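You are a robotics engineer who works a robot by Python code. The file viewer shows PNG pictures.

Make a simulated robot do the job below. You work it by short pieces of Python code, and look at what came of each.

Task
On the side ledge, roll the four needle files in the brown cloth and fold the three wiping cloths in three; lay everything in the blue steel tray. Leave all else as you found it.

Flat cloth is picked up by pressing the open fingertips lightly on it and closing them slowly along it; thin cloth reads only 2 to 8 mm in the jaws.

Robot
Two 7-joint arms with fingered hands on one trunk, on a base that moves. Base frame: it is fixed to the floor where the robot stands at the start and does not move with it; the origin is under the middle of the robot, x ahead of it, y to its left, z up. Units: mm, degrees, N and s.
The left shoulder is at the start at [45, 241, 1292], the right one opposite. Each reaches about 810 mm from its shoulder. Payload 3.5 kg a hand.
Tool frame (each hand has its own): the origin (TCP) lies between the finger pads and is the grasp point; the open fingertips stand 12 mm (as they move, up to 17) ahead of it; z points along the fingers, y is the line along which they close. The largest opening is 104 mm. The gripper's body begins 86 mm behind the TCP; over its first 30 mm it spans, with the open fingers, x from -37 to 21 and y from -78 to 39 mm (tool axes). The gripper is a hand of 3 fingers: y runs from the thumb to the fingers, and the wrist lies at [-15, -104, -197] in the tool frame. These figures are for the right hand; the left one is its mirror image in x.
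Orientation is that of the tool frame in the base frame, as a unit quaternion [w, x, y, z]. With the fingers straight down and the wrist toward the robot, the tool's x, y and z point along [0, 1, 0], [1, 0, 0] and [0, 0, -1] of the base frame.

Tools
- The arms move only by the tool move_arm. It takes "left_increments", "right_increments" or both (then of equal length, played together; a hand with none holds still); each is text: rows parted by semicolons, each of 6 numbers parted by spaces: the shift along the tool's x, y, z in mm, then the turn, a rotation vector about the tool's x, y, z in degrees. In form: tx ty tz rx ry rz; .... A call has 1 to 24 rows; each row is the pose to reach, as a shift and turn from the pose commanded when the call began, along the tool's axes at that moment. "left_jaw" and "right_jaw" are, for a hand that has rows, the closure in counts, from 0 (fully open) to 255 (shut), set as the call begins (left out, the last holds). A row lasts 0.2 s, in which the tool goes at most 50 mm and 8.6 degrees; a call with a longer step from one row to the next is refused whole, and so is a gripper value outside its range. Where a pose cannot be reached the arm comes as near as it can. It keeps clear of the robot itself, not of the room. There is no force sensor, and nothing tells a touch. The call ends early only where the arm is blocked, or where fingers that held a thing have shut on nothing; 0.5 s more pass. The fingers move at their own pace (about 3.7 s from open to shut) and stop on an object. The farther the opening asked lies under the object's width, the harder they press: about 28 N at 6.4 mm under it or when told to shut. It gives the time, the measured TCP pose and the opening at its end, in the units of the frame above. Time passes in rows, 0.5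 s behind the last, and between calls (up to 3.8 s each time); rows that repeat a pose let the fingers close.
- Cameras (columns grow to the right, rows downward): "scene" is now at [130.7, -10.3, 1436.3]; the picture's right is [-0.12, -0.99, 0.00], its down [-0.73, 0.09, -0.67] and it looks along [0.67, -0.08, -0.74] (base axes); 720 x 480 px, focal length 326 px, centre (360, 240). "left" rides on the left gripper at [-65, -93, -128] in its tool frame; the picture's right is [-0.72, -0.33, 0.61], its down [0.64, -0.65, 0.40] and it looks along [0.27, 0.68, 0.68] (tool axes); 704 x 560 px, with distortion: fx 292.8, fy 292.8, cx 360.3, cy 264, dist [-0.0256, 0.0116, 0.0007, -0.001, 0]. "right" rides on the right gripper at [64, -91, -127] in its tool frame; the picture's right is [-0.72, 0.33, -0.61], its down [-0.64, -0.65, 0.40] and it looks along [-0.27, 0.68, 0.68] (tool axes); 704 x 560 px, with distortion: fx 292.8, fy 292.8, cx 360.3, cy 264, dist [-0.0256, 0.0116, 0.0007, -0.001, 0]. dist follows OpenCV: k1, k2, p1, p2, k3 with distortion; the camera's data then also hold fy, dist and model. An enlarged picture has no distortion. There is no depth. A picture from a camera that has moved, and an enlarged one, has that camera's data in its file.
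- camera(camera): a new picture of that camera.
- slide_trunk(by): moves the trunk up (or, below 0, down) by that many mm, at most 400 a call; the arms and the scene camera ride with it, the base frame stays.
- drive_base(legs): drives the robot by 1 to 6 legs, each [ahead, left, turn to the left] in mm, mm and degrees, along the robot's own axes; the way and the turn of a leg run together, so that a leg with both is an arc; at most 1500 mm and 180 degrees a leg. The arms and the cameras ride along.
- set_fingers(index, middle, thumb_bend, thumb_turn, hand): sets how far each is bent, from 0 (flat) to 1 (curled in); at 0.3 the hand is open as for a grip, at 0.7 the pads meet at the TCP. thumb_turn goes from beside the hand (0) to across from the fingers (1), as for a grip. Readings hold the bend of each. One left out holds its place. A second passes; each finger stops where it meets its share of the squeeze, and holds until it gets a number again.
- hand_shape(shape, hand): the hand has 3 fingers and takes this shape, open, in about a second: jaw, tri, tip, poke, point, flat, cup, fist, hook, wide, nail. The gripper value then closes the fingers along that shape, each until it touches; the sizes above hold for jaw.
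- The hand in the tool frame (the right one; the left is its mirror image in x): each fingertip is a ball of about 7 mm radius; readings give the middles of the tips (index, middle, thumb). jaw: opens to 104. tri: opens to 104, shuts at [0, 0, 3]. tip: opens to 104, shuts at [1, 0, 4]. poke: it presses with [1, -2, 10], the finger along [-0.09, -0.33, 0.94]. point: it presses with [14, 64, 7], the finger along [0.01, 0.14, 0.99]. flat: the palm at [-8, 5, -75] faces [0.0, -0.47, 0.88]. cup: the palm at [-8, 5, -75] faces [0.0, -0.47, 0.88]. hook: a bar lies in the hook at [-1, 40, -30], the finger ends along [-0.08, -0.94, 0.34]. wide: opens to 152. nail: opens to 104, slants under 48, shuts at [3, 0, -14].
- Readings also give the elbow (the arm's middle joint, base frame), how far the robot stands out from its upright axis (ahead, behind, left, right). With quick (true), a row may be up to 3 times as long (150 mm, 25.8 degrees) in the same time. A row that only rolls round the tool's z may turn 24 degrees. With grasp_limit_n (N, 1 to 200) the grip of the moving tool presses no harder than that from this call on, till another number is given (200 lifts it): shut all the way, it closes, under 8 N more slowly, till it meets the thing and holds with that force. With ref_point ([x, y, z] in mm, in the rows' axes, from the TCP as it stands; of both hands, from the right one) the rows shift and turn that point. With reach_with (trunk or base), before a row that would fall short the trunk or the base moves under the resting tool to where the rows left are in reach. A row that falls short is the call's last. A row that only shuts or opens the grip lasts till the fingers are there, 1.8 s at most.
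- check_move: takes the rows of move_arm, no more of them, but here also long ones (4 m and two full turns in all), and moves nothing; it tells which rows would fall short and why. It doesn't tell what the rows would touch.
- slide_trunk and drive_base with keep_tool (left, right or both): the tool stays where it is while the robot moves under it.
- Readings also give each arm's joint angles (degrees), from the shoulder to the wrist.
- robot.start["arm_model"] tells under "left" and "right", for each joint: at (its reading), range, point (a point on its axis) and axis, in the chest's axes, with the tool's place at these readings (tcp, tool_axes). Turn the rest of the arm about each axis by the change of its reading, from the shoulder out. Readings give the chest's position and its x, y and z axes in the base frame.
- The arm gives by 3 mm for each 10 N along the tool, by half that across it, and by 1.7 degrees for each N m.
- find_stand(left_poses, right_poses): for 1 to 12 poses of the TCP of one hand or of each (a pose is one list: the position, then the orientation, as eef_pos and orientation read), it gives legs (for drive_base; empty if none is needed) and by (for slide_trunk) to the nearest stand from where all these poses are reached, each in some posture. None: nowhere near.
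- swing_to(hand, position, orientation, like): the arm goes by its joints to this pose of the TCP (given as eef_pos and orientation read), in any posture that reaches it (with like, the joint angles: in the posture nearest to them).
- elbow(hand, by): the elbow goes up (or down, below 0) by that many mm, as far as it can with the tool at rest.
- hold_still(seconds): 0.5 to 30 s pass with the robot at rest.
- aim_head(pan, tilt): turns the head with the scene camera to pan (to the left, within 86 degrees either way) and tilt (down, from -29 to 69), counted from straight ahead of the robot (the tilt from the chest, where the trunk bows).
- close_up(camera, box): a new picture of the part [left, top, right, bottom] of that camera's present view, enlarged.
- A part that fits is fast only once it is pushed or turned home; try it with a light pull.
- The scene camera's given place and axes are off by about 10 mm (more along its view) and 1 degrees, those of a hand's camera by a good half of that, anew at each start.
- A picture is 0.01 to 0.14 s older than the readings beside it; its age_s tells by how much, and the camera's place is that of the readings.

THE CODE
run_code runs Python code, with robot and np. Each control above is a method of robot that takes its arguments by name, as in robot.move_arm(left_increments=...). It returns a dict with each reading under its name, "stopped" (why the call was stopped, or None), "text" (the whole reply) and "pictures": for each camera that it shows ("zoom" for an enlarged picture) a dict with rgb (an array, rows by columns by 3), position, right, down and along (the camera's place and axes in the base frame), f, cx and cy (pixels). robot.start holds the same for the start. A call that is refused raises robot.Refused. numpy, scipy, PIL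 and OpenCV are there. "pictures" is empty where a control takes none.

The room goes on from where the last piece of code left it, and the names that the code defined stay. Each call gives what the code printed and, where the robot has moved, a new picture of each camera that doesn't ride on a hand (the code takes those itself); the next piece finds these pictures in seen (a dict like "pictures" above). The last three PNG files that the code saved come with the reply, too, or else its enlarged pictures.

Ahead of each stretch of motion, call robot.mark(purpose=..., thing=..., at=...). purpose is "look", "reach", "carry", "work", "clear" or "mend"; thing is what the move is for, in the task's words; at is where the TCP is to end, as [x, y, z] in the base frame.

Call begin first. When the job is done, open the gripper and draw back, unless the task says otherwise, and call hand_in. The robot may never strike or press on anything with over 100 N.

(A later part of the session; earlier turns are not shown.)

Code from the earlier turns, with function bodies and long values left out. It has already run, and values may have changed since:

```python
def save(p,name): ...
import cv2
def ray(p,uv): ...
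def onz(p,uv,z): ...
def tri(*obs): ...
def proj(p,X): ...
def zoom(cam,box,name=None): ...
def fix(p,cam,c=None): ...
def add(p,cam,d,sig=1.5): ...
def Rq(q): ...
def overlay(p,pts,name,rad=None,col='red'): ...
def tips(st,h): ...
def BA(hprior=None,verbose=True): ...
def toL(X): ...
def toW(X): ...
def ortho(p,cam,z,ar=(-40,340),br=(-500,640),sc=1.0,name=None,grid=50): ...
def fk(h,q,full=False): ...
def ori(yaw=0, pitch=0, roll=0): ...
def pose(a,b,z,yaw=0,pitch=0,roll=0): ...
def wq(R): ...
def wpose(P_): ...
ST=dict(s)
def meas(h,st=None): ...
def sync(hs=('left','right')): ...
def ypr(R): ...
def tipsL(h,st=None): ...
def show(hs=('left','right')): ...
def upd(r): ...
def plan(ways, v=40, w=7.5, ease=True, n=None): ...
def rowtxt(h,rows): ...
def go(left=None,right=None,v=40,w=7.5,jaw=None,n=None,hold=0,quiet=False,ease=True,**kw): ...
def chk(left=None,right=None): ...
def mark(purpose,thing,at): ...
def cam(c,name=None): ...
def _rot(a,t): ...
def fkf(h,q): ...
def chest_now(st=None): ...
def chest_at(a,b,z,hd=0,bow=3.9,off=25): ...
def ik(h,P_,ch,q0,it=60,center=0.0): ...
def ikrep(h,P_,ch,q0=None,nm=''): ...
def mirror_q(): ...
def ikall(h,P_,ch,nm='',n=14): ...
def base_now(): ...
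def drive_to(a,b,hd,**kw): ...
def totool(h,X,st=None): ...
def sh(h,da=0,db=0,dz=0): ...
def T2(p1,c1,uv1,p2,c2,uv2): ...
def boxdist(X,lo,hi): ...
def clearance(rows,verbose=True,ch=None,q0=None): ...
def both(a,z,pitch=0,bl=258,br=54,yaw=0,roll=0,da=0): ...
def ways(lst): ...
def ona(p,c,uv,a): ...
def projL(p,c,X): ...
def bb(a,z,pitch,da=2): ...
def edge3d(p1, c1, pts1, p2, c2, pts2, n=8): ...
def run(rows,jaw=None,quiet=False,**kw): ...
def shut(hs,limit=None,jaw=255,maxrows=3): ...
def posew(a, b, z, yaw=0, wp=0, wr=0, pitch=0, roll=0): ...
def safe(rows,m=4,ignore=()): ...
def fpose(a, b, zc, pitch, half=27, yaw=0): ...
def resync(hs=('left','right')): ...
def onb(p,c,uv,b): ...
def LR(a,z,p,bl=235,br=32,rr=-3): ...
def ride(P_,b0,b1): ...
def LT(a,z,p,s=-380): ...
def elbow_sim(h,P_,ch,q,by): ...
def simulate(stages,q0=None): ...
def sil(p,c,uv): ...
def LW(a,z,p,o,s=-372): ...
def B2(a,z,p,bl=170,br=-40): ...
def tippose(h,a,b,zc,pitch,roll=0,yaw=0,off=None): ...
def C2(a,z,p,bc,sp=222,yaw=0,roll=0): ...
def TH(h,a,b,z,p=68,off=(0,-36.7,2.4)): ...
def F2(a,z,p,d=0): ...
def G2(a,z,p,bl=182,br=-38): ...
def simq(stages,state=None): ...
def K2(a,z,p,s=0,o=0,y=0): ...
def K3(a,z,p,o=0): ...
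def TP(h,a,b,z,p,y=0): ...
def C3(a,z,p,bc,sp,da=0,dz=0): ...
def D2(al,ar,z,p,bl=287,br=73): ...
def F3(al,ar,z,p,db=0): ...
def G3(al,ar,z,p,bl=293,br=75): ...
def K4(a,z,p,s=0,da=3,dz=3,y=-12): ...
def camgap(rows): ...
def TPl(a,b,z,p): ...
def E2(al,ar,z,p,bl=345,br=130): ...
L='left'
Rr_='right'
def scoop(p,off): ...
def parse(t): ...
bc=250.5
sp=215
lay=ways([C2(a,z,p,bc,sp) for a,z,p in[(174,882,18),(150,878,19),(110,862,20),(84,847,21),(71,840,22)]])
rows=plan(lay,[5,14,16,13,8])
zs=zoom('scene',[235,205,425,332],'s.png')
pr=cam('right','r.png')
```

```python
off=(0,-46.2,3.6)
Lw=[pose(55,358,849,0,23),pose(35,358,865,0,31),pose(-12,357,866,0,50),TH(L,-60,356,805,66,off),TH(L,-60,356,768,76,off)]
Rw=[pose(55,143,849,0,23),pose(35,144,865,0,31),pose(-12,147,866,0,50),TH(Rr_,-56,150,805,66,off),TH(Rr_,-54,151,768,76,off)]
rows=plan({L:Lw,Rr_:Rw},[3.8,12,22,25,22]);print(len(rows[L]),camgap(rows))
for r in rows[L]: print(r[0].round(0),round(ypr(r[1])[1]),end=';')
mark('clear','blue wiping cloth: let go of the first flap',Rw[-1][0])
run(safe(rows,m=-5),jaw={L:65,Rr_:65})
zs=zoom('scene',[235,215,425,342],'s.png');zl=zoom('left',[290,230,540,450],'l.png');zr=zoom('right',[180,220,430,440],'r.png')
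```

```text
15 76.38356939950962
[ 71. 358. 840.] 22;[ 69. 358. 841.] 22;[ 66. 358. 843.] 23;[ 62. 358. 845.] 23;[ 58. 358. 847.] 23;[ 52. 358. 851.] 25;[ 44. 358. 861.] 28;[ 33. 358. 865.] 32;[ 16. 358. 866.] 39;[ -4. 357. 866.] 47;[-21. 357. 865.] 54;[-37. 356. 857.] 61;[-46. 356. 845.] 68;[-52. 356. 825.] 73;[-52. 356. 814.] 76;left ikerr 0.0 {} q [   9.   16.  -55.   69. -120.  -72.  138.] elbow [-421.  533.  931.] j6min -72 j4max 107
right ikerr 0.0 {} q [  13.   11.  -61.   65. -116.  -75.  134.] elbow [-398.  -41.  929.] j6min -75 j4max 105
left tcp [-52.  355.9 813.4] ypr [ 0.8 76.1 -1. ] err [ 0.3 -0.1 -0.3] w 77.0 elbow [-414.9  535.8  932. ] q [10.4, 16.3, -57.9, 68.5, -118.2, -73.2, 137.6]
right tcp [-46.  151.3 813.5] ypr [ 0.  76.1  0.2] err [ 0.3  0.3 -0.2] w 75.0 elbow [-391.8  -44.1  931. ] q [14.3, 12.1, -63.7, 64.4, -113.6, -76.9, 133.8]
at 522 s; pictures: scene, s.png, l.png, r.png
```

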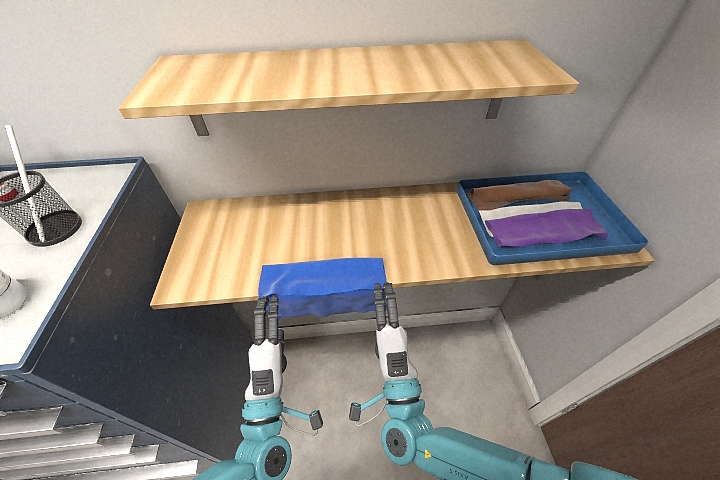

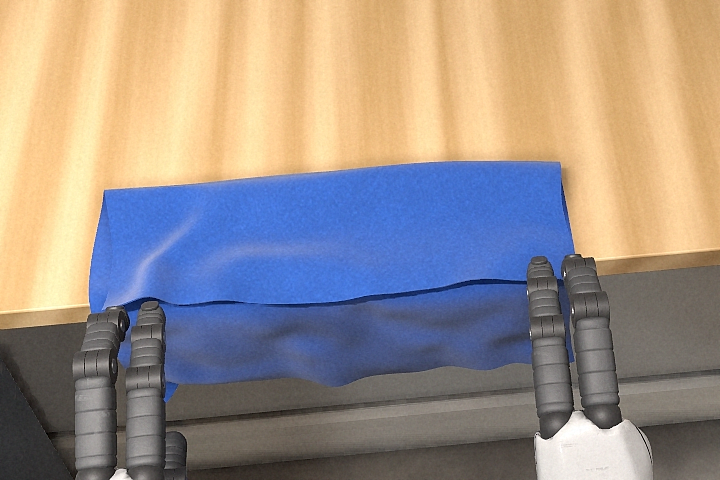

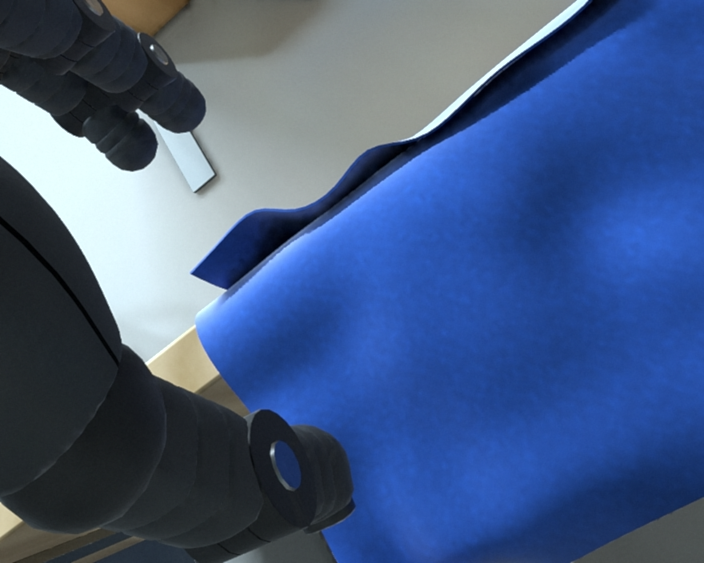

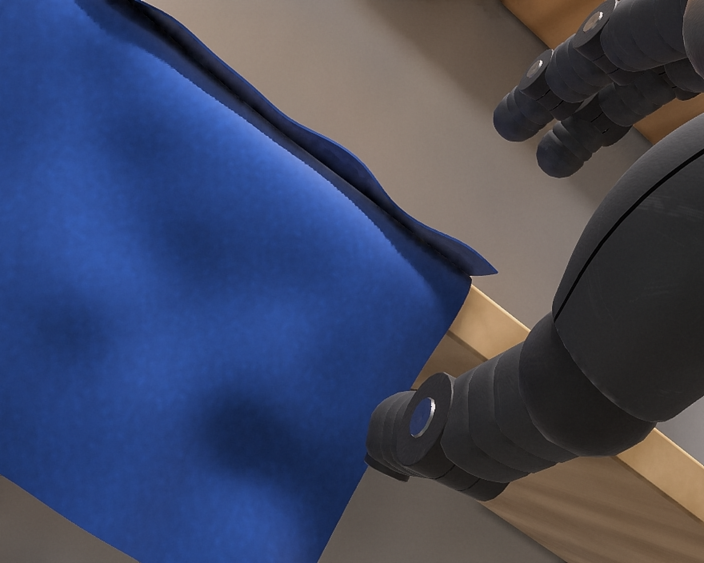

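```python
zs0=zs
zs=zoom('scene',[235,215,425,342]);ortho(zs,'scene',826,(-40,160),(100,400),3.0,'o.png',grid=20)
print(np.abs(cv2.GaussianBlur(zs0['rgb'].astype(float)-zs['rgb'],(0,0),2)).max())
pl=cam('left','l.png');pr=cam('right','r.png')
```

```text
4.823028223592107
at 522 s; pictures: o.png, l.png, r.png
```

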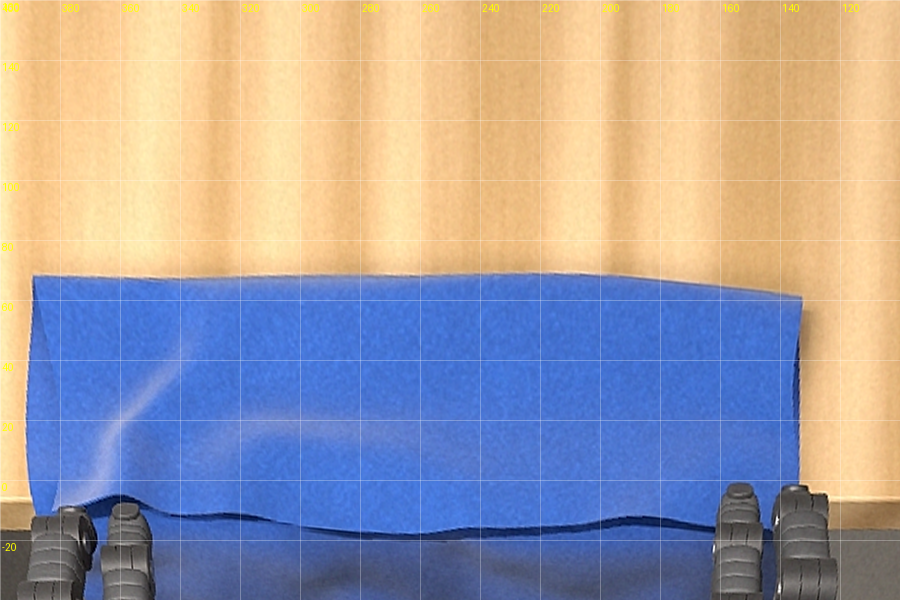

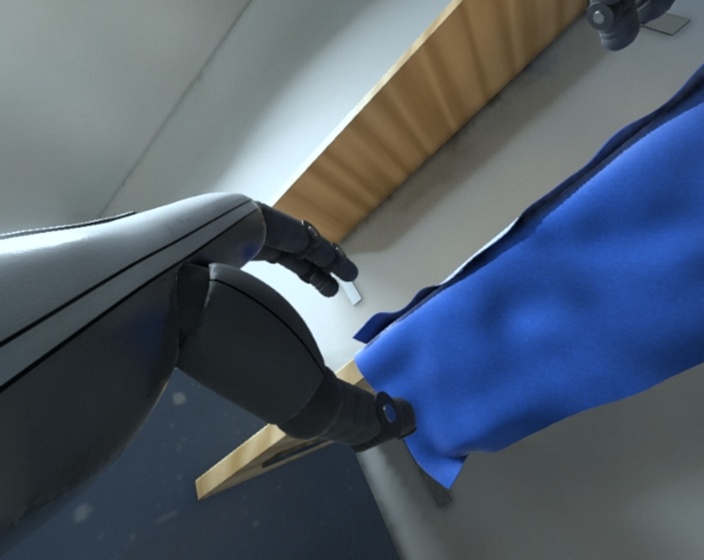

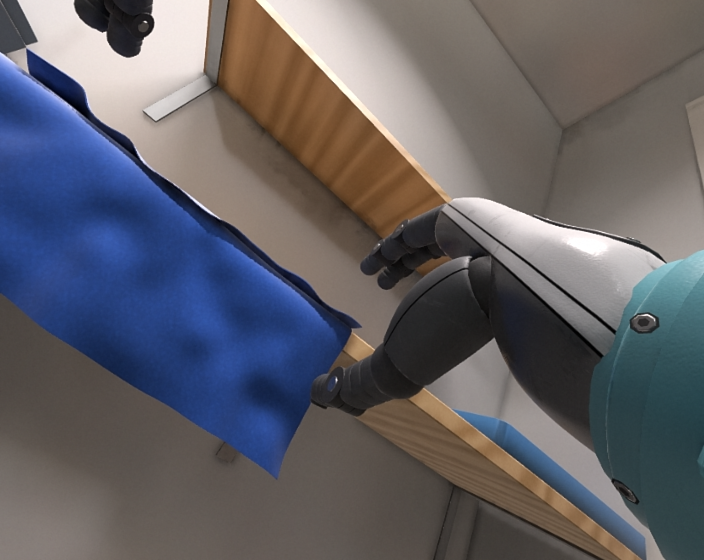

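```python
print(ST['left_fingertips'],ST['right_fingertips'])
fL=np.array(ST['left_fingertips'][:2]).mean(0);fR=np.array(ST['right_fingertips'][:2]).mean(0)
def FT(h,a,b,z,p): return tippose(h,a,b,z,p,off=fL if h==L else fR)
Lw=[pose(-50,356,862,0,56),pose(-22,355,880,0,26),FT(L,46,357,848,-2),FT(L,48,357,828,-4)]
Rw=[pose(-46,153,862,0,56),pose(-22,158,880,0,26),FT(Rr_,43,159,848,-2),FT(Rr_,45,159,828,-4)]
rows=plan({L:Lw,Rr_:Rw},[30,30,25,9],w=8);n1=len(rows[L])
for h,a0,d,b in((L,48,53,357),(Rr_,45,56,159)):
    rows[h]+=[FT(h,a0+d*t,b,828,-4) for t in(0.04,0.2,0.4,0.6,0.8,0.95,1)]
print(n1,len(rows[L]),camgap(rows))
for r in rows[L]: print((r[0]+r[1].apply(fL)).round(0)[[0,2]],(r[0]+r[1].apply(off)).round(0)[[0,2]],round(ypr(r[1])[1]))
clearance(rows)
```

```text
[[-5.6, 45.2, 4.2], [10.5, 46.5, 3.9], [0.0, -47.6, 3.0]] [[6.4, 46.5, 4.1], [-11.6, 46.0, 4.2], [-0.3, -45.4, 2.3]]
13 20 63.95852204394217
[-34. 869.] [-63. 782.] 72
[-27. 888.] [-69. 806.] 64
[-21. 898.] [-73. 822.] 56
[-12. 901.] [-74. 833.] 48
[  0. 902.] [-71. 843.] 40
[ 13. 900.] [-65. 851.] 32
[ 23. 895.] [-61. 857.] 24
[ 32. 884.] [-56. 859.] 17
[ 40. 869.] [-51. 856.] 9
[ 45. 853.] [-47. 852.] 1
[ 47. 842.] [-45. 847.] -3
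[ 48. 832.] [-44. 839.] -4
[ 48. 828.] [-44. 835.] -4
[ 50. 828.] [-42. 835.] -4
[ 59. 828.] [-33. 835.] -4
[ 69. 828.] [-23. 835.] -4
[ 80. 828.] [-12. 835.] -4
[ 90. 828.] [ -1. 835.] -4
[ 98. 828.] [  7. 835.] -4
[101. 828.] [  9. 835.] -4
left ikerr 0.0 {'ledge': (32, 'knuckle', 12)} q [ 38.   9. -33.  85.   7. -79.  31.] elbow [-273.  506.  983.] j6min -86 j4max 119
right ikerr 0.0 {'ledge': (32, 'knuckle', 12)} q [ 38.   1. -32.  82.  -0. -80.  32.] elbow [-268.    3.  981.] j6min -87 j4max 116
at 522 s; pictures: none, as the robot has not moved
```

```python
mark('mend','blue wiping cloth: slide it back onto the ledge',rows[Rr_][-1][0])
run(safe(rows))
print(tipsL(L),tipsL(Rr_))
zs=zoom('scene',[235,215,425,342],'s.png');pl=cam('left','l.png');pr=cam('right','r.png')
```

```text
left ikerr 0.0 {'ledge': (32, 'knuckle', 12)} q [ 38.   9. -33.  85.   7. -79.  31.] elbow [-273.  506.  983.] j6min -86 j4max 119
right ikerr 0.0 {'ledge': (32, 'knuckle', 12)} q [ 38.   1. -32.  82.  -0. -80.  32.] elbow [-268.    3.  981.] j6min -87 j4max 116
left tcp [ 55.3 353.9 836.1] ypr [-0.3 -3.9 -0.3] err [-0.2 -0.7  0.9] w 75.0 elbow [-262.5  527.4  996. ] q [41.5, 13.4, -40.2, 84.6, 12.5, -77.3, 37.4]
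right tcp [ 54.6 161.8 836.2] ypr [-0.  -3.9 -0.2] err [-0.6  0.2  0.8] w 74.8 elbow [-249.7  -26.9  995.9] q [42.7, 7.9, -42.6, 81.7, 7.8, -79.3, 41.4]
[[100.7 348.  829.1]
 [101.5 364.1 829. ]
 [  7.6 354.1 836.3]] [[100.7 168.2 828.9]
 [100.2 150.2 828.9]
 [  9.1 161.6 837. ]]
at 528 s; pictures: scene, s.png, l.png, r.png
```

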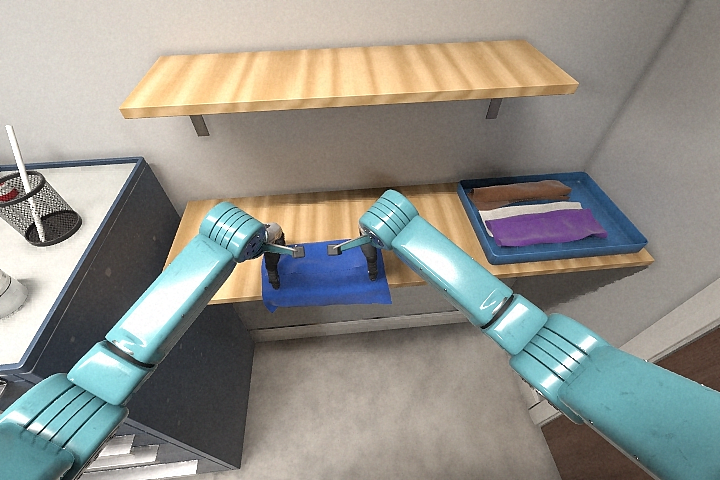

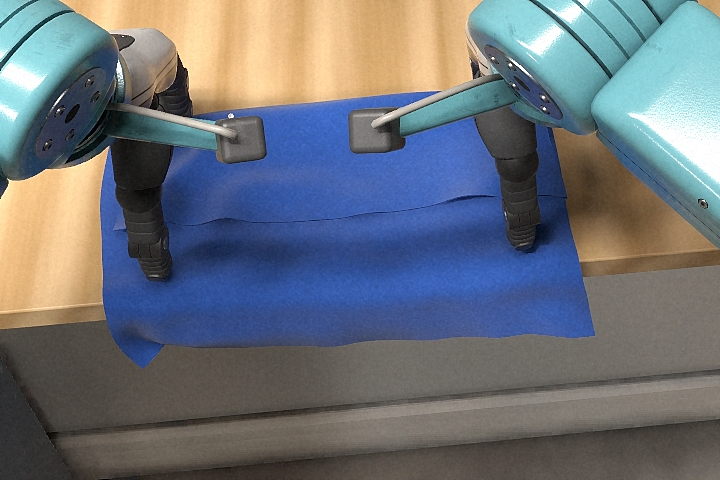

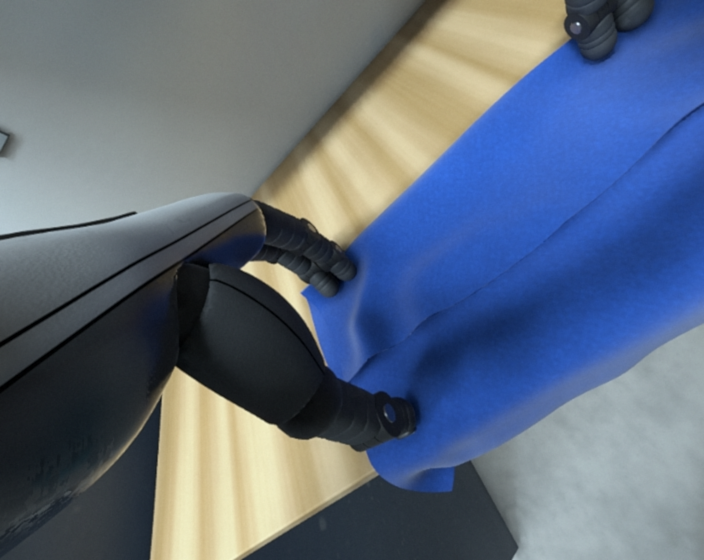

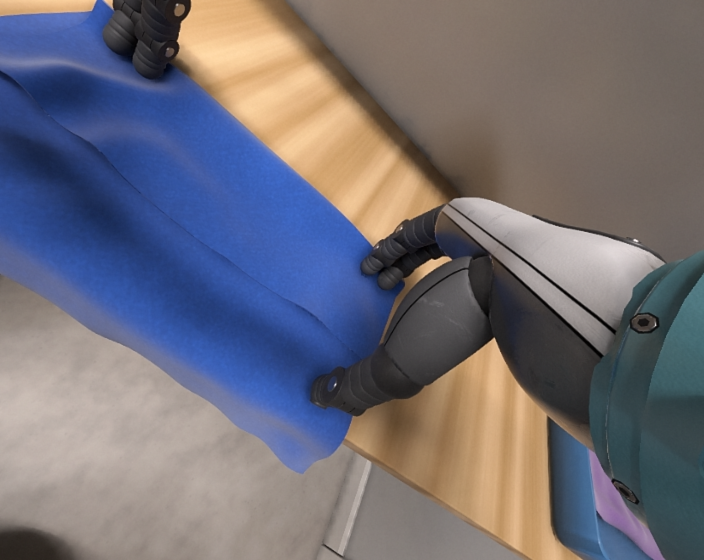

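```python
ortho(zs,'scene',824,(-60,140),(100,400),3.0,'o.png',grid=20)
zl=zoom('left',[340,380,560,520],'l.png');zr=zoom('right',[150,350,370,490],'r.png')
Sedge=[(143,368),(163,345),(220,346),(280,347),(330,345),(365,340),(420,337),(470,336),(500,333),(535,336),(560,336),(595,336)]
print('F edge R',edge3d(pr,'right',[(0,272),(60,308),(110,343),(170,378),(230,418),(270,450),(303,473)],zs,'scene',Sedge).round(0))
print('F edge L',edge3d(pl,'left',[(452,490),(455,467),(520,432),(600,385),(700,325)],zs,'scene',Sedge).round(0))
print(T2(pl,'left',(452,490),zs,'scene',(143,368)),T2(pr,'right',(303,473),zs,'scene',(595,336)))
```

```text
F edge R [[-14. 313. 782.   0.]
 [-13. 287. 776.   0.]
 [-16. 258. 779.   0.]
 [-15. 224. 777.   0.]
 [-17. 182. 776.   0.]
 [-20. 149. 775.   0.]
 [-23. 122. 775.   1.]]
F edge L [[-23. 367. 787.   0.]
 [-16. 358. 794.   0.]
 [-16. 321. 788.   0.]
 [-16. 279. 779.   0.]
 [-15. 231. 777.   0.]]
(array([-23. , 368.9, 784.6]), np.float64(0.26391668020755843)) (array([-22.6, 122.2, 774.7]), np.float64(0.7028912844132998))
at 528 s; pictures: o.png, l.png, r.png
```

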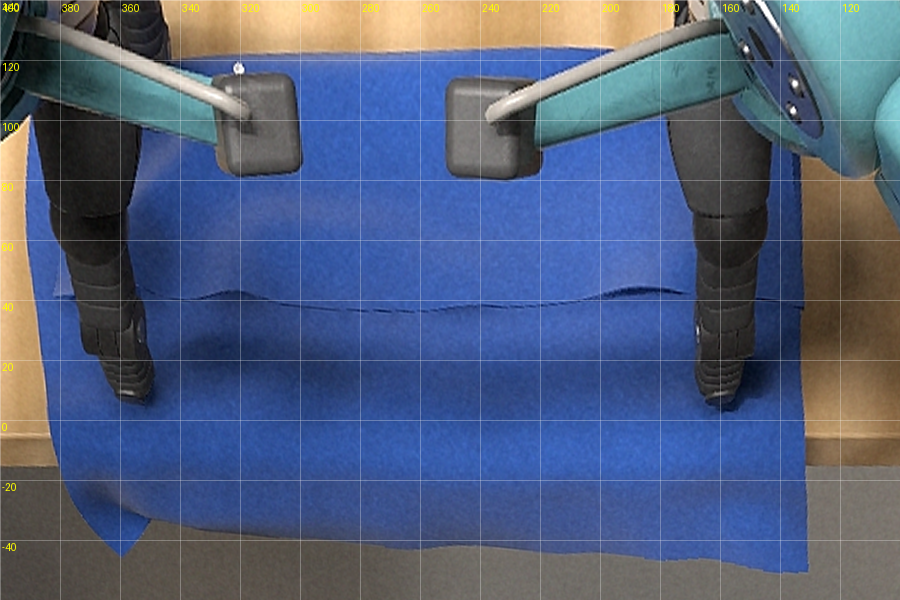

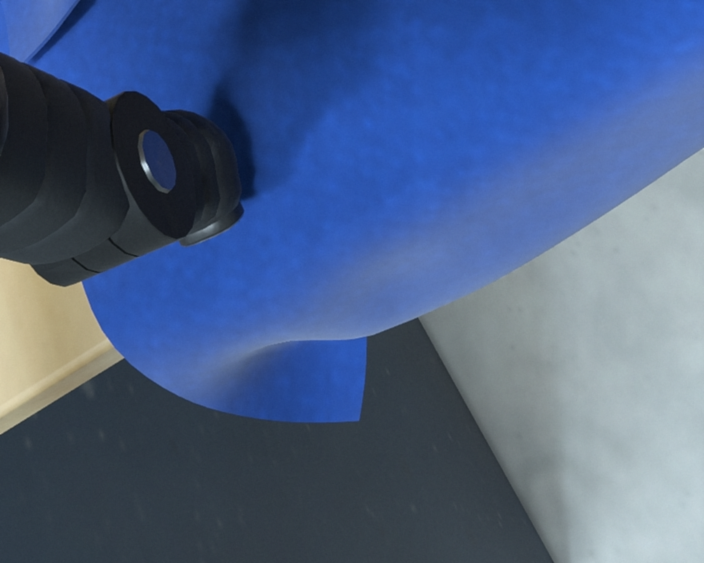

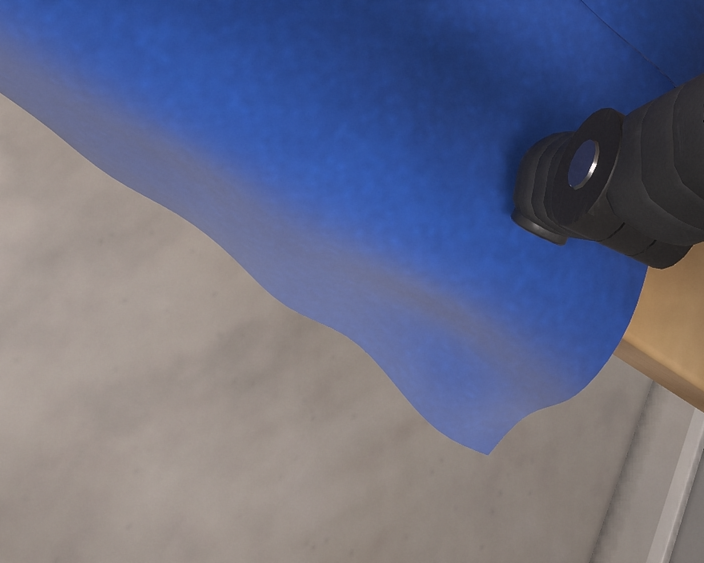

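```python
off=(0,-46.4,3)
Lw=[FT(L,101,357,842,-4),FT(L,92,357,862,2),pose(-10,355,884,0,28),pose(-44,353,862,0,56),TH(L,-52,352,762,78,off)]
Rw=[FT(Rr_,101,159,842,-4),FT(Rr_,92,159,862,2),pose(-10,157,884,0,28),pose(-44,153,862,0,56),TH(Rr_,-52,151,761,78,off)]
rows=plan({L:Lw,Rr_:Rw},[12,22,32,30,28],w=8);print(len(rows[L]),camgap(rows))
for r in rows[L]: print((r[0]+r[1].apply(fL)).round(0)[[0,2]],(r[0]+r[1].apply(off)).round(0)[[0,2]],round(ypr(r[1])[1]),end=';')
mark('reach','blue wiping cloth: hanging edge',Rw[-1][0])
run(safe(rows))
zs=zoom('scene',[235,215,425,342],'s.png');zl=zoom('left',[320,250,540,440],'l.png');zr=zoom('right',[200,240,420,430],'r.png')
```

```text
13 63.97623331067023
[101. 833.] [  9. 841.] -4;[ 99. 850.] [  7. 854.] -2;[ 85. 869.] [ -7. 861.] 6;[ 67. 884.] [-23. 863.] 13;[ 48. 895.] [-39. 863.] 21;[ 31. 902.] [-50. 859.] 29;[ 16. 905.] [-59. 852.] 36;[  1. 904.] [-66. 841.] 44;[-11. 901.] [-69. 829.] 52;[-17. 895.] [-65. 816.] 59;[-23. 881.] [-60. 797.] 67;[-29. 862.] [-55. 773.] 75;[-32. 852.] [-52. 762.] 78;left ikerr 0.0 {'ledge': (37, 'knuckle', 0)} q [  13.   13.  -58.   62. -120.  -76.  141.] elbow [-404.  521.  931.] j6min -80 j4max 117
right ikerr 0.0 {'ledge': (38, 'knuckle', 0)} q [  17.   10.  -67.   58. -113.  -81.  137.] elbow [-381.  -34.  932.] j6min -81 j4max 114
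left tcp [-45.2 351.2 808.4] ypr [ 1.4 78.4 -1.6] err [ 0.1 -0.8  0.4] w 75.3 elbow [-400.3  521.   932. ] q [13.4, 13.6, -59.9, 61.1, -119.0, -77.3, 141.1]
right tcp [-45.2 150.9 807.2] ypr [ 1.4 78.2 -1.3] err [ 0.1 -0.1  0.2] w 75.3 elbow [-377.8  -36.7  933. ] q [17.4, 10.8, -68.4, 58.1, -111.6, -82.1, 136.4]
at 531 s; pictures: scene, s.png, l.png, r.png
```

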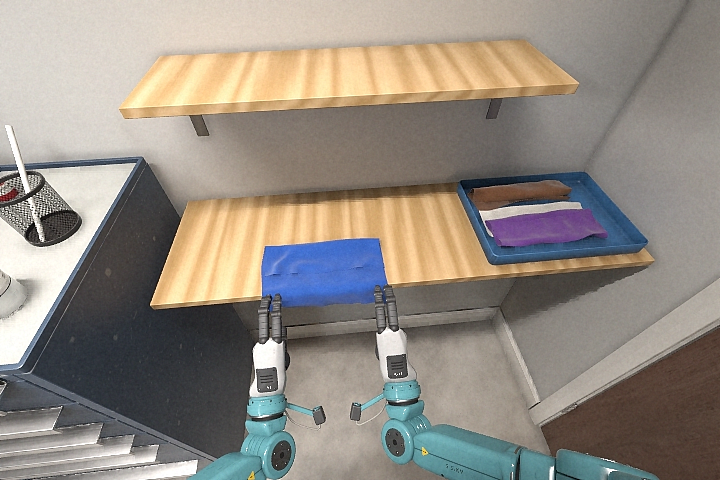

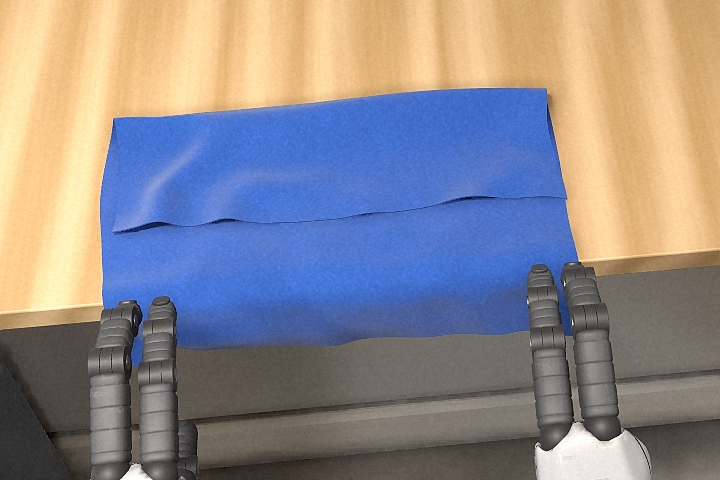

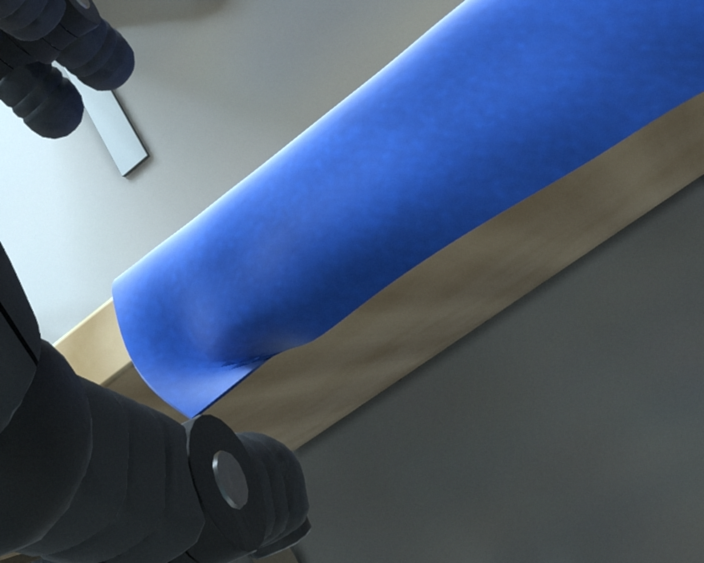

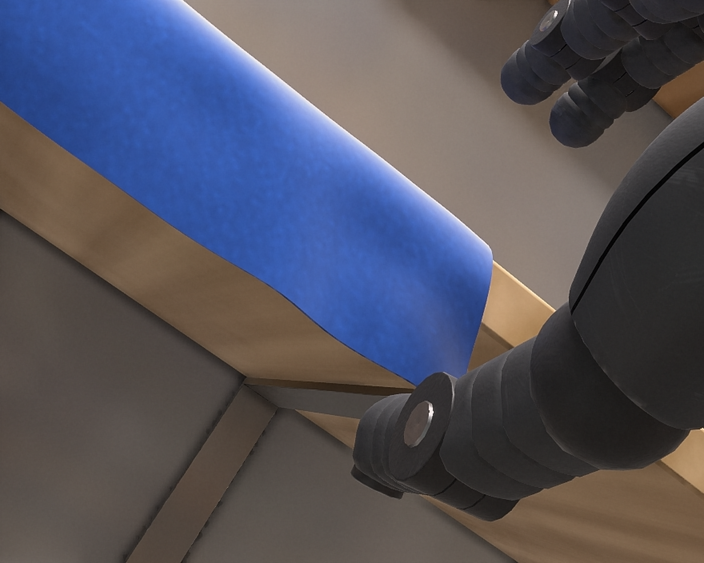

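```python
for a_ in(-18,-10,-2,6): print(a_,'L',[ona(zl,'left',uv,a_).round(0) for uv in[(195,417),(268,357),(315,340),(400,275),(530,195)]])
for a_ in(-24,-18,-10): print(a_,'R',[ona(zr,'right',uv,a_).round(0) for uv in[(415,385),(340,340),(270,285),(130,198)]])
print(edge3d(zl,'left',[(400,275),(460,237),(530,195),(620,143),(700,95)],zs,'scene',[(178,347),(220,347),(280,347),(330,345),(365,339),(420,337),(470,335)]).round(0))
print(edge3d(zr,'right',[(340,340),(270,285),(200,245),(130,198),(5,105)],zs,'scene',[(280,347),(330,345),(365,339),(420,337),(470,335),(500,332),(530,334),(570,335)]).round(0))
```

```text
-18 L [array([-18., 372., 783.]), array([-18., 352., 785.]), array([-18., 342., 782.]), array([-18., 321., 783.]), array([-18., 294., 781.])]
-10 L [array([-10., 376., 785.]), array([-10., 355., 786.]), array([-10., 345., 784.]), array([-10., 323., 785.]), array([-10., 294., 783.])]
-2 L [array([ -2., 381., 787.]), array([ -2., 358., 788.]), array([ -2., 347., 785.]), array([ -2., 324., 786.]), array([ -2., 295., 785.])]
6 L [array([  6., 385., 788.]), array([  6., 362., 790.]), array([  6., 350., 787.]), array([  6., 326., 788.]), array([  6., 295., 786.])]
-24 R [array([-24., 141., 778.]), array([-24., 161., 777.]), array([-24., 180., 777.]), array([-24., 212., 775.])]
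-18 R [array([-18., 138., 780.]), array([-18., 159., 778.]), array([-18., 178., 779.]), array([-18., 212., 777.])]
-10 R [array([-10., 135., 782.]), array([-10., 156., 780.]), array([-10., 176., 781.]), array([-10., 211., 778.])]
[[-14. 322. 784.   0.]
 [-15. 308. 783.   0.]
 [-16. 294. 782.   0.]
 [-16. 277. 780.   0.]
 [-16. 262. 780.   0.]]
[[-20. 159. 778.   0.]
 [-18. 178. 779.   0.]
 [-17. 195. 777.   0.]
 [-15. 211. 777.   0.]
 [-14. 241. 778.   0.]]
at 531 s; pictures: none, as the robot has not moved
```

```python
Lw=[TH(L,a,b,z,pp,off) for a,b,z,pp in[(-22,353,767,79),(6,353,769,79),(6,353,779,79),(-8,352,785,79),(-21,351,794,77),(-31,349,807,71)]]
Rw=[TH(Rr_,a,b,z,pp,off) for a,b,z,pp in[(-28,150,761,79),(-3,150,762,79),(-3,150,772,79),(-16,151,777,79),(-29,152,789,77),(-38,154,807,71)]]
rows=plan({L:Lw,Rr_:Rw},[20,18,9,11,12,12],w=5);print(len(rows[L]),camgap(rows))
for l,r in zip(rows[L],rows[Rr_]): print((l[0]+l[1].apply(off)).round(0),(r[0]+r[1].apply(off)).round(0),ypr(l[1]).round(0)[1])
run(safe(rows))
print(tipsL(L),tipsL(Rr_))
zs=zoom('scene',[235,215,425,342],'s.png');zl=zoom('left',[310,290,500,460],'l.png');zr=zoom('right',[230,280,420,450],'r.png')
```

```text
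10 66.2393148486366
[-41. 352. 764.] [-44. 151. 761.] 78.0
[-23. 353. 767.] [-29. 150. 761.] 79.0
[ -2. 353. 768.] [-10. 150. 761.] 79.0
[  6. 353. 770.] [ -3. 150. 763.] 79.0
[  6. 353. 779.] [ -3. 150. 772.] 79.0
[ -4. 352. 783.] [-12. 151. 775.] 79.0
[-14. 352. 788.] [-22. 151. 781.] 78.0
[-22. 351. 795.] [-30. 152. 790.] 77.0
[-29. 350. 803.] [-36. 153. 801.] 73.0
[-31. 349. 807.] [-38. 154. 807.] 71.0
left ikerr 0.0 {'ledge': (19, 'knuckle', 3)} q [  11.   19.  -54.   83. -109.  -61.  125.] elbow [-411.  551.  936.] j6min -76 j4max 83
right ikerr 0.0 {'ledge': (18, 'knuckle', 3)} q [  16.   18.  -64.   81. -102.  -69.  120.] elbow [-385.  -73.  937.] j6min -82 j4max 81
left tcp [-18.5 348.7 851.7] ypr [ 0.5 71.  -0.5] err [ 0.2 -0.3 -0.1] w 75.3 elbow [-408.3  551.1  937. ] q [11.6, 19.2, -55.2, 82.5, -108.1, -61.7, 125.3]
right tcp [-25.9 153.8 852. ] ypr [-0.4 70.6  0.2] err [-0.2 -0.2  0.2] w 75.3 elbow [-384.   -73.2  938. ] q [15.8, 17.7, -64.1, 81.4, -101.7, -69.0, 120.0]
[[ -0.5 343.2 894.2]
 [  0.4 359.3 894.4]
 [-31.2 348.5 805.7]] [[ -6.6 160.1 894.5]
 [ -6.7 142.1 894. ]
 [-38.8 153.6 808.4]]
at 533 s; pictures: scene, s.png, l.png, r.png
```

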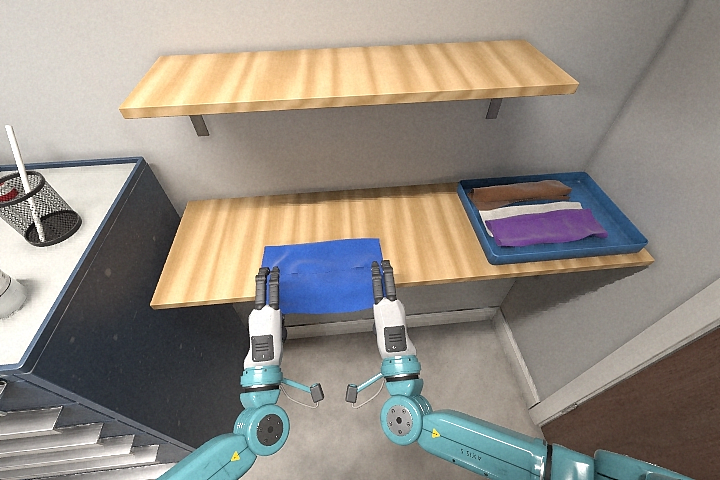

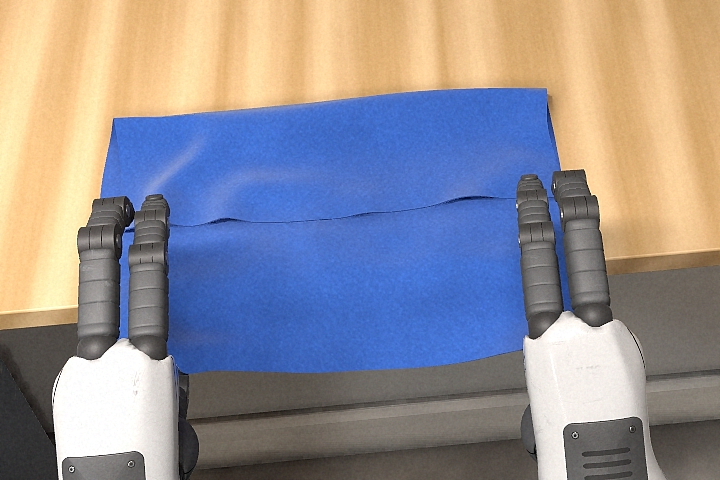

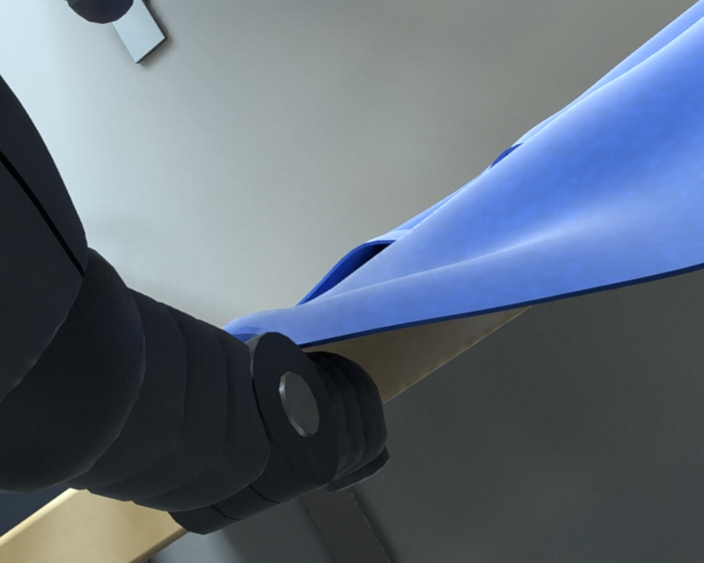

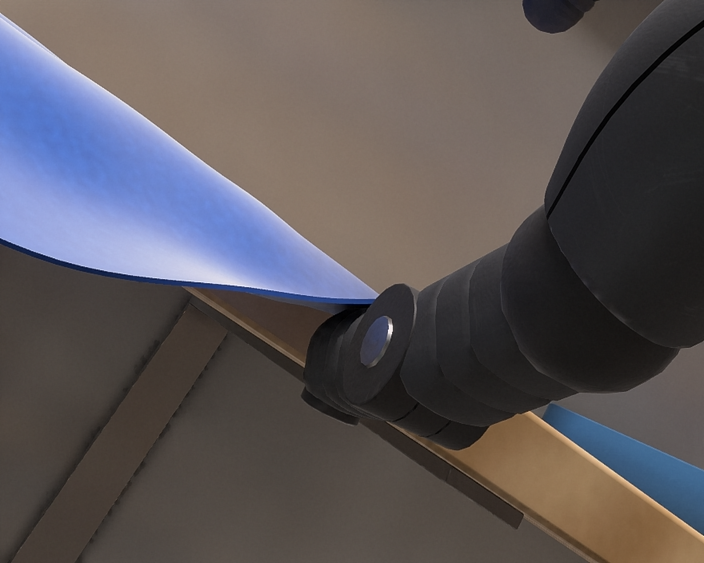

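```python
rows=plan({L:[pose(-27,349,821,0,68)],Rr_:[pose(-34,154,822,0,68)]},n=14,ease=False)
for h in rows: rows[h]+=[rows[h][-1]]
mark('reach','blue wiping cloth: pinch the free edge',rows[Rr_][-1][0])
run(safe(rows,m=-3),jaw={L:255,Rr_:255},grasp_limit_n=18)
print(tipsL(L),tipsL(Rr_))
zs=zoom('scene',[235,215,425,342],'s.png');zl=zoom('left',[280,240,490,430],'l.png');zr=zoom('right',[220,250,430,440],'r.png')
```

```text
left ikerr 0.0 {} q [  11.   18.  -56.   78. -108.  -62.  128.] elbow [-412.  546.  935.] j6min -62 j4max 82
right ikerr 0.0 {} q [  15.   16.  -65.   77. -101.  -69.  123.] elbow [-388.  -67.  935.] j6min -69 j4max 81
left tcp [-26.5 349.1 821.4] ypr [ 0.6 68.  -0.6] err [0.5 0.1 0.4] w 0.0 elbow [-411.4  545.5  935. ] q [11.1, 18.2, -56.0, 78.2, -107.9, -62.3, 127.7]
right tcp [-33.8 154.1 822.1] ypr [-0.3 68.   0.2] err [0.2 0.1 0.1] w 0.0 elbow [-388.2  -65.8  935. ] q [15.0, 16.3, -64.8, 76.8, -101.6, -69.4, 122.9]
[[-19.7 343.4 826. ]
 [-21.4 359.5 821. ]
 [-26.2 349.3 811.9]] [[-29.3 161.2 822.6]
 [-29.2 143.5 819.9]
 [-34.  154.  810.1]]
at 537 s; pictures: scene, s.png, l.png, r.png
```

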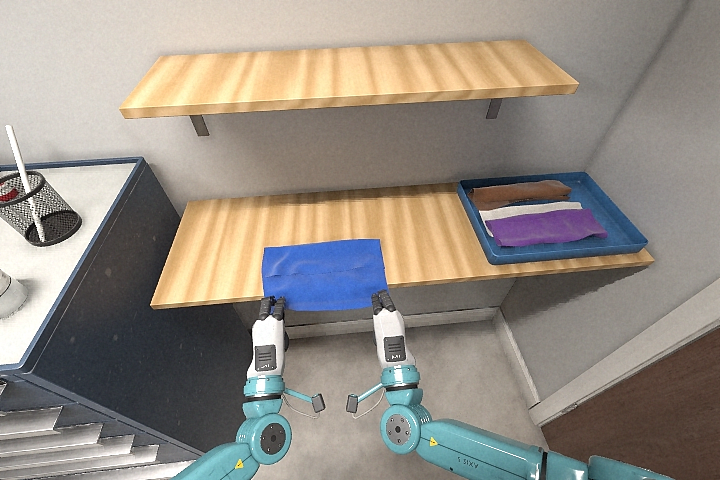

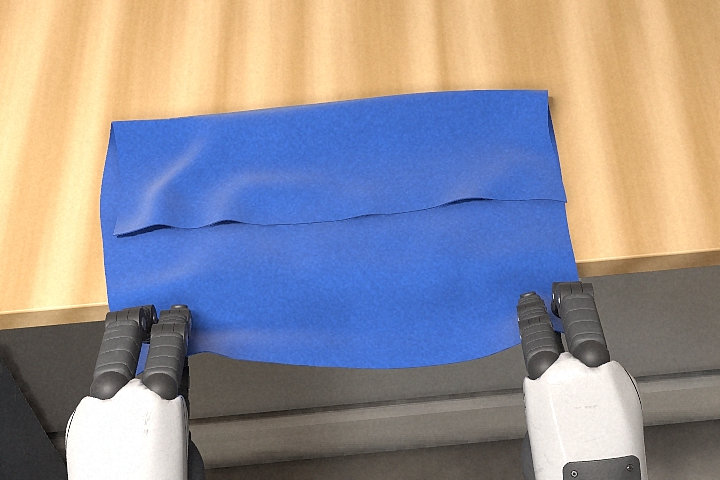

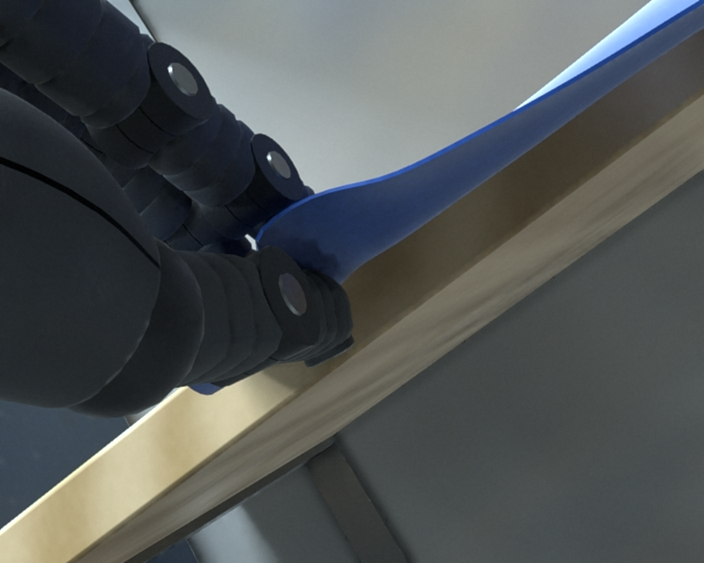

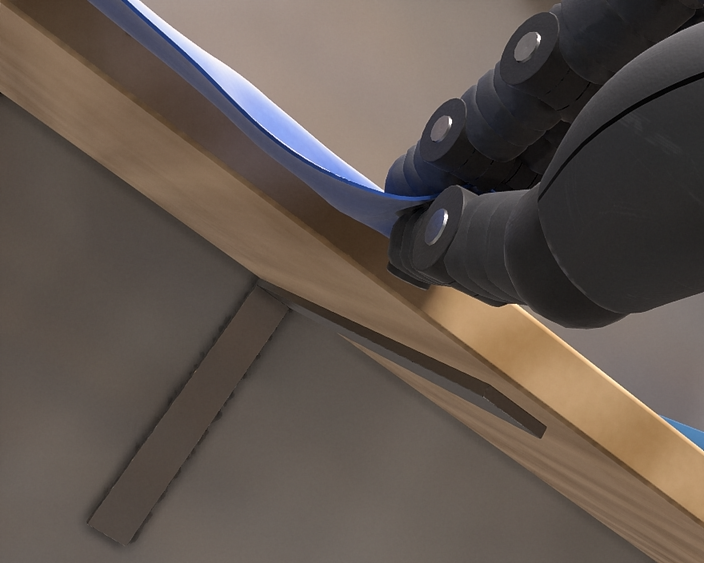

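```python
Se=[(190,353),(205,351),(240,359),(300,366),(360,369),(420,367),(470,360),(500,351),(520,343)]
eL=edge3d(zl,'left',[(330,190),(400,172),(500,120),(600,62),(690,8)],zs,'scene',Se);print(eL.round(0))
eR=edge3d(zr,'right',[(390,196),(340,180),(270,140),(200,72),(130,8)],zs,'scene',Se);print(eR.round(0))
ortho(zs,'scene',824,(-70,140),(100,400),3.0,'o.png',grid=20);
```

```text
[[-39. 327. 823.   0.]
 [-41. 315. 818.   0.]
 [-43. 297. 814.   0.]
 [-45. 281. 812.   0.]
 [-47. 268. 810.   0.]]
[[-46. 171. 814.   0.]
 [-47. 181. 811.   0.]
 [-49. 196. 808.   0.]
 [-51. 213. 810.   0.]
 [-51. 228. 811.   0.]]
at 537 s; pictures: o.png
```

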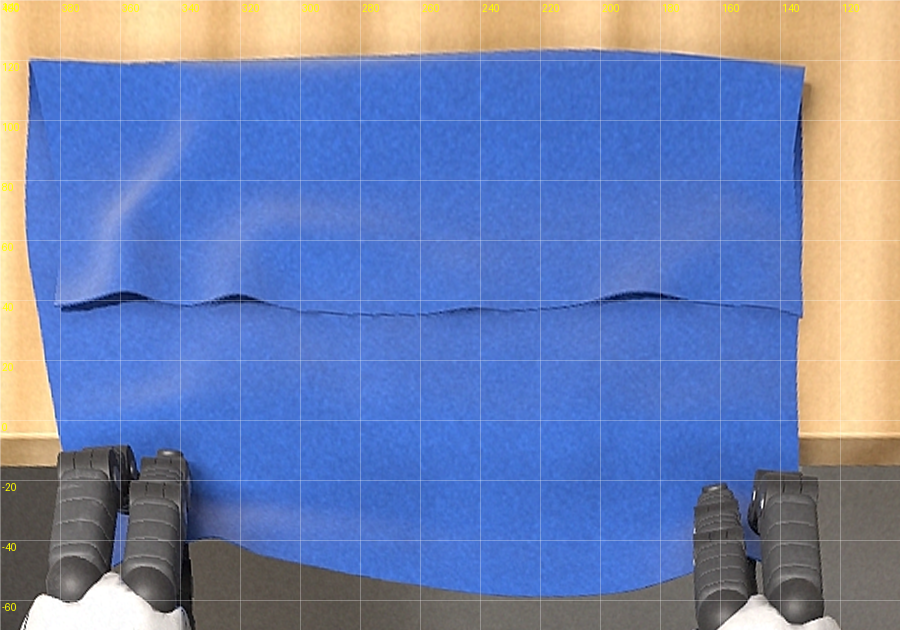

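```python
Lw=[pose(-27,350,845,0,58),pose(-38,351,868,0,45),pose(-58,352,877,0,35)]
Rw=[pose(-34,154,846,0,58),pose(-46,153,869,0,45),pose(-66,153,878,0,35)]
rows=plan({L:Lw,Rr_:Rw},[14,12,7],w=6);print(len(rows[L]),camgap(rows))
mark('work','blue wiping cloth: second fold',Rw[-1][0])
run(safe(rows))
zs=zoom('scene',[235,225,425,352],'s.png');ortho(zs,'scene',824,(-70,140),(100,400),3.0,'o.png',grid=20);pl=cam('left','l.png')
```

```text
9 66.55188355694864
left ikerr 0.0 {} q [  3.  22. -43. 122. -43. -57.  60.] elbow [-446.  570.  939.] j6min -58 j4max 122
right ikerr 0.0 {} q [  8.  21. -52. 120. -48. -66.  64.] elbow [-417.  -93.  938.] j6min -66 j4max 120
left tcp [-58.2 350.4 877.7] ypr [-0.1 35.1 -0.5] err [-0.2 -1.6  0.7] w 0.0 elbow [-446.9  570.1  939. ] q [3.2, 22.2, -42.7, 121.9, -43.0, -56.8, 59.8]
right tcp [-66.6 154.2 878.4] ypr [ 0.6 34.8 -0. ] err [-0.6  1.2  0.4] w 0.0 elbow [-415.9  -94.6  938. ] q [8.6, 21.2, -52.4, 120.6, -46.9, -65.7, 64.1]
at 540 s; pictures: scene, s.png, o.png, l.png
```

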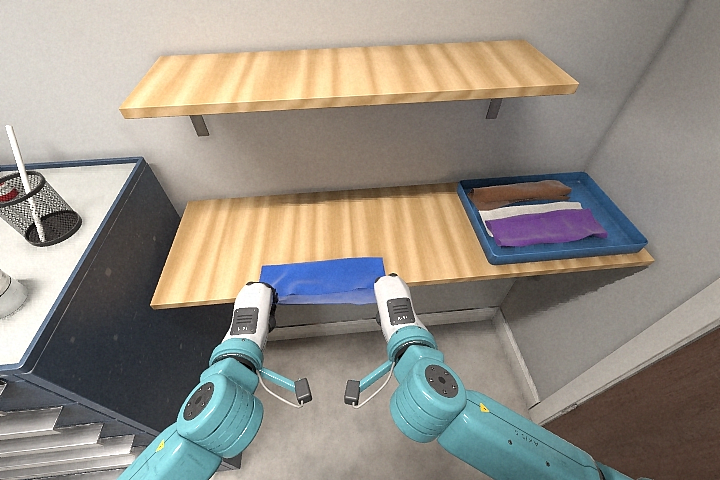

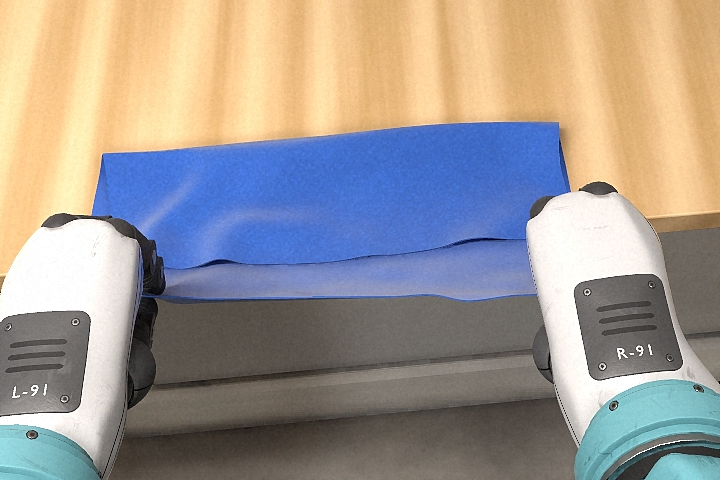

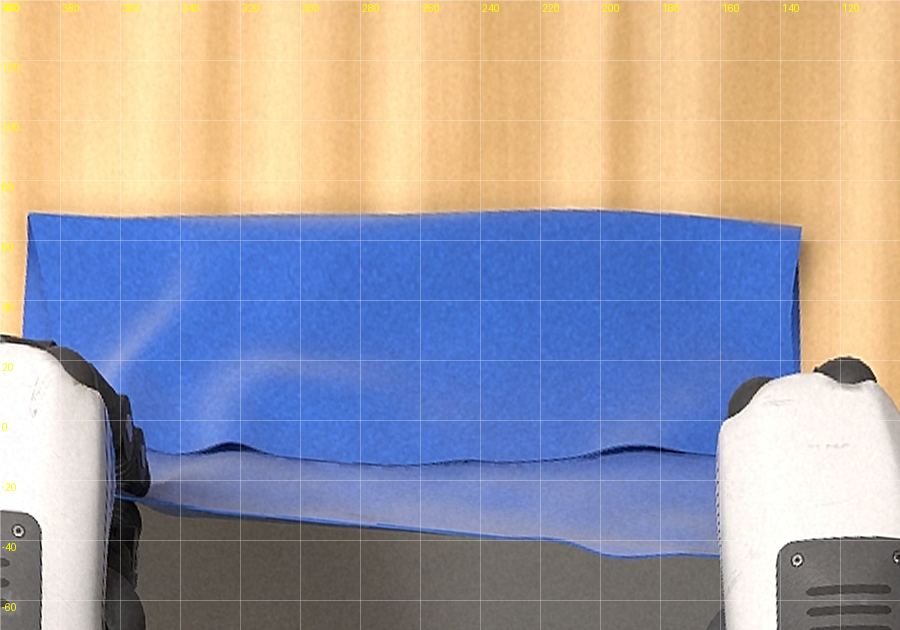

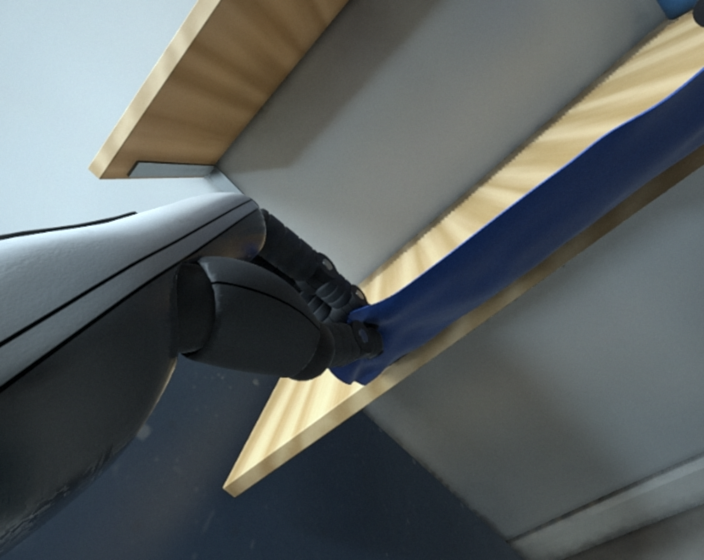

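```python
Lw=[pose(a,350,z,0,p) for a,z,p in[(-60,878,30),(-38,884,10),(-8,879,-10),(14,863,-21),(28,848,-27)]]
Rw=[pose(a,155,z,0,p) for a,z,p in[(-68,880,30),(-42,890,10),(-6,886,-10),(20,867,-21),(36,848,-27)]]
rows=plan({L:Lw,Rr_:Rw},[6,14,14,13,10],w=7);print(len(rows[L]),camgap(rows))
mark('work','blue wiping cloth: second fold',Rw[-1][0])
run(safe(rows,m=0))
zs=zoom('scene',[235,225,425,352],'s.png');pl=cam('left','l.png');pr=cam('right','r.png')
```

```text
13 66.21293028947873
left ikerr 0.0 {'ledge': (30, 'knuckle', 12)} q [ 49.   2. -28.  68.  17. -97.  25.] elbow [-228.  475. 1022.] j6min -99 j4max 124
right ikerr 0.0 {'ledge': (30, 'knuckle', 12)} q [ 51.  -2. -29.  63.  15. -95.  27.] elbow [-216.   18. 1031.] j6min -100 j4max 123
left tcp [ 28.  348.7 848.9] ypr [ -0.4 -27.3  -0.1] err [ 0.  -1.3  0.9] w 0.0 elbow [-214.1  503.9 1040. ] q [54.0, 8.8, -41.8, 67.9, 30.3, -93.2, 32.7]
right tcp [ 36.  155.3 848. ] ypr [  0.2 -27.1  -0.1] err [-0.   0.3  0. ] w 0.0 elbow [-199.   -14.5 1051. ] q [57.1, 5.8, -46.0, 63.0, 31.4, -90.9, 36.6]
at 543 s; pictures: scene, s.png, l.png, r.png
```

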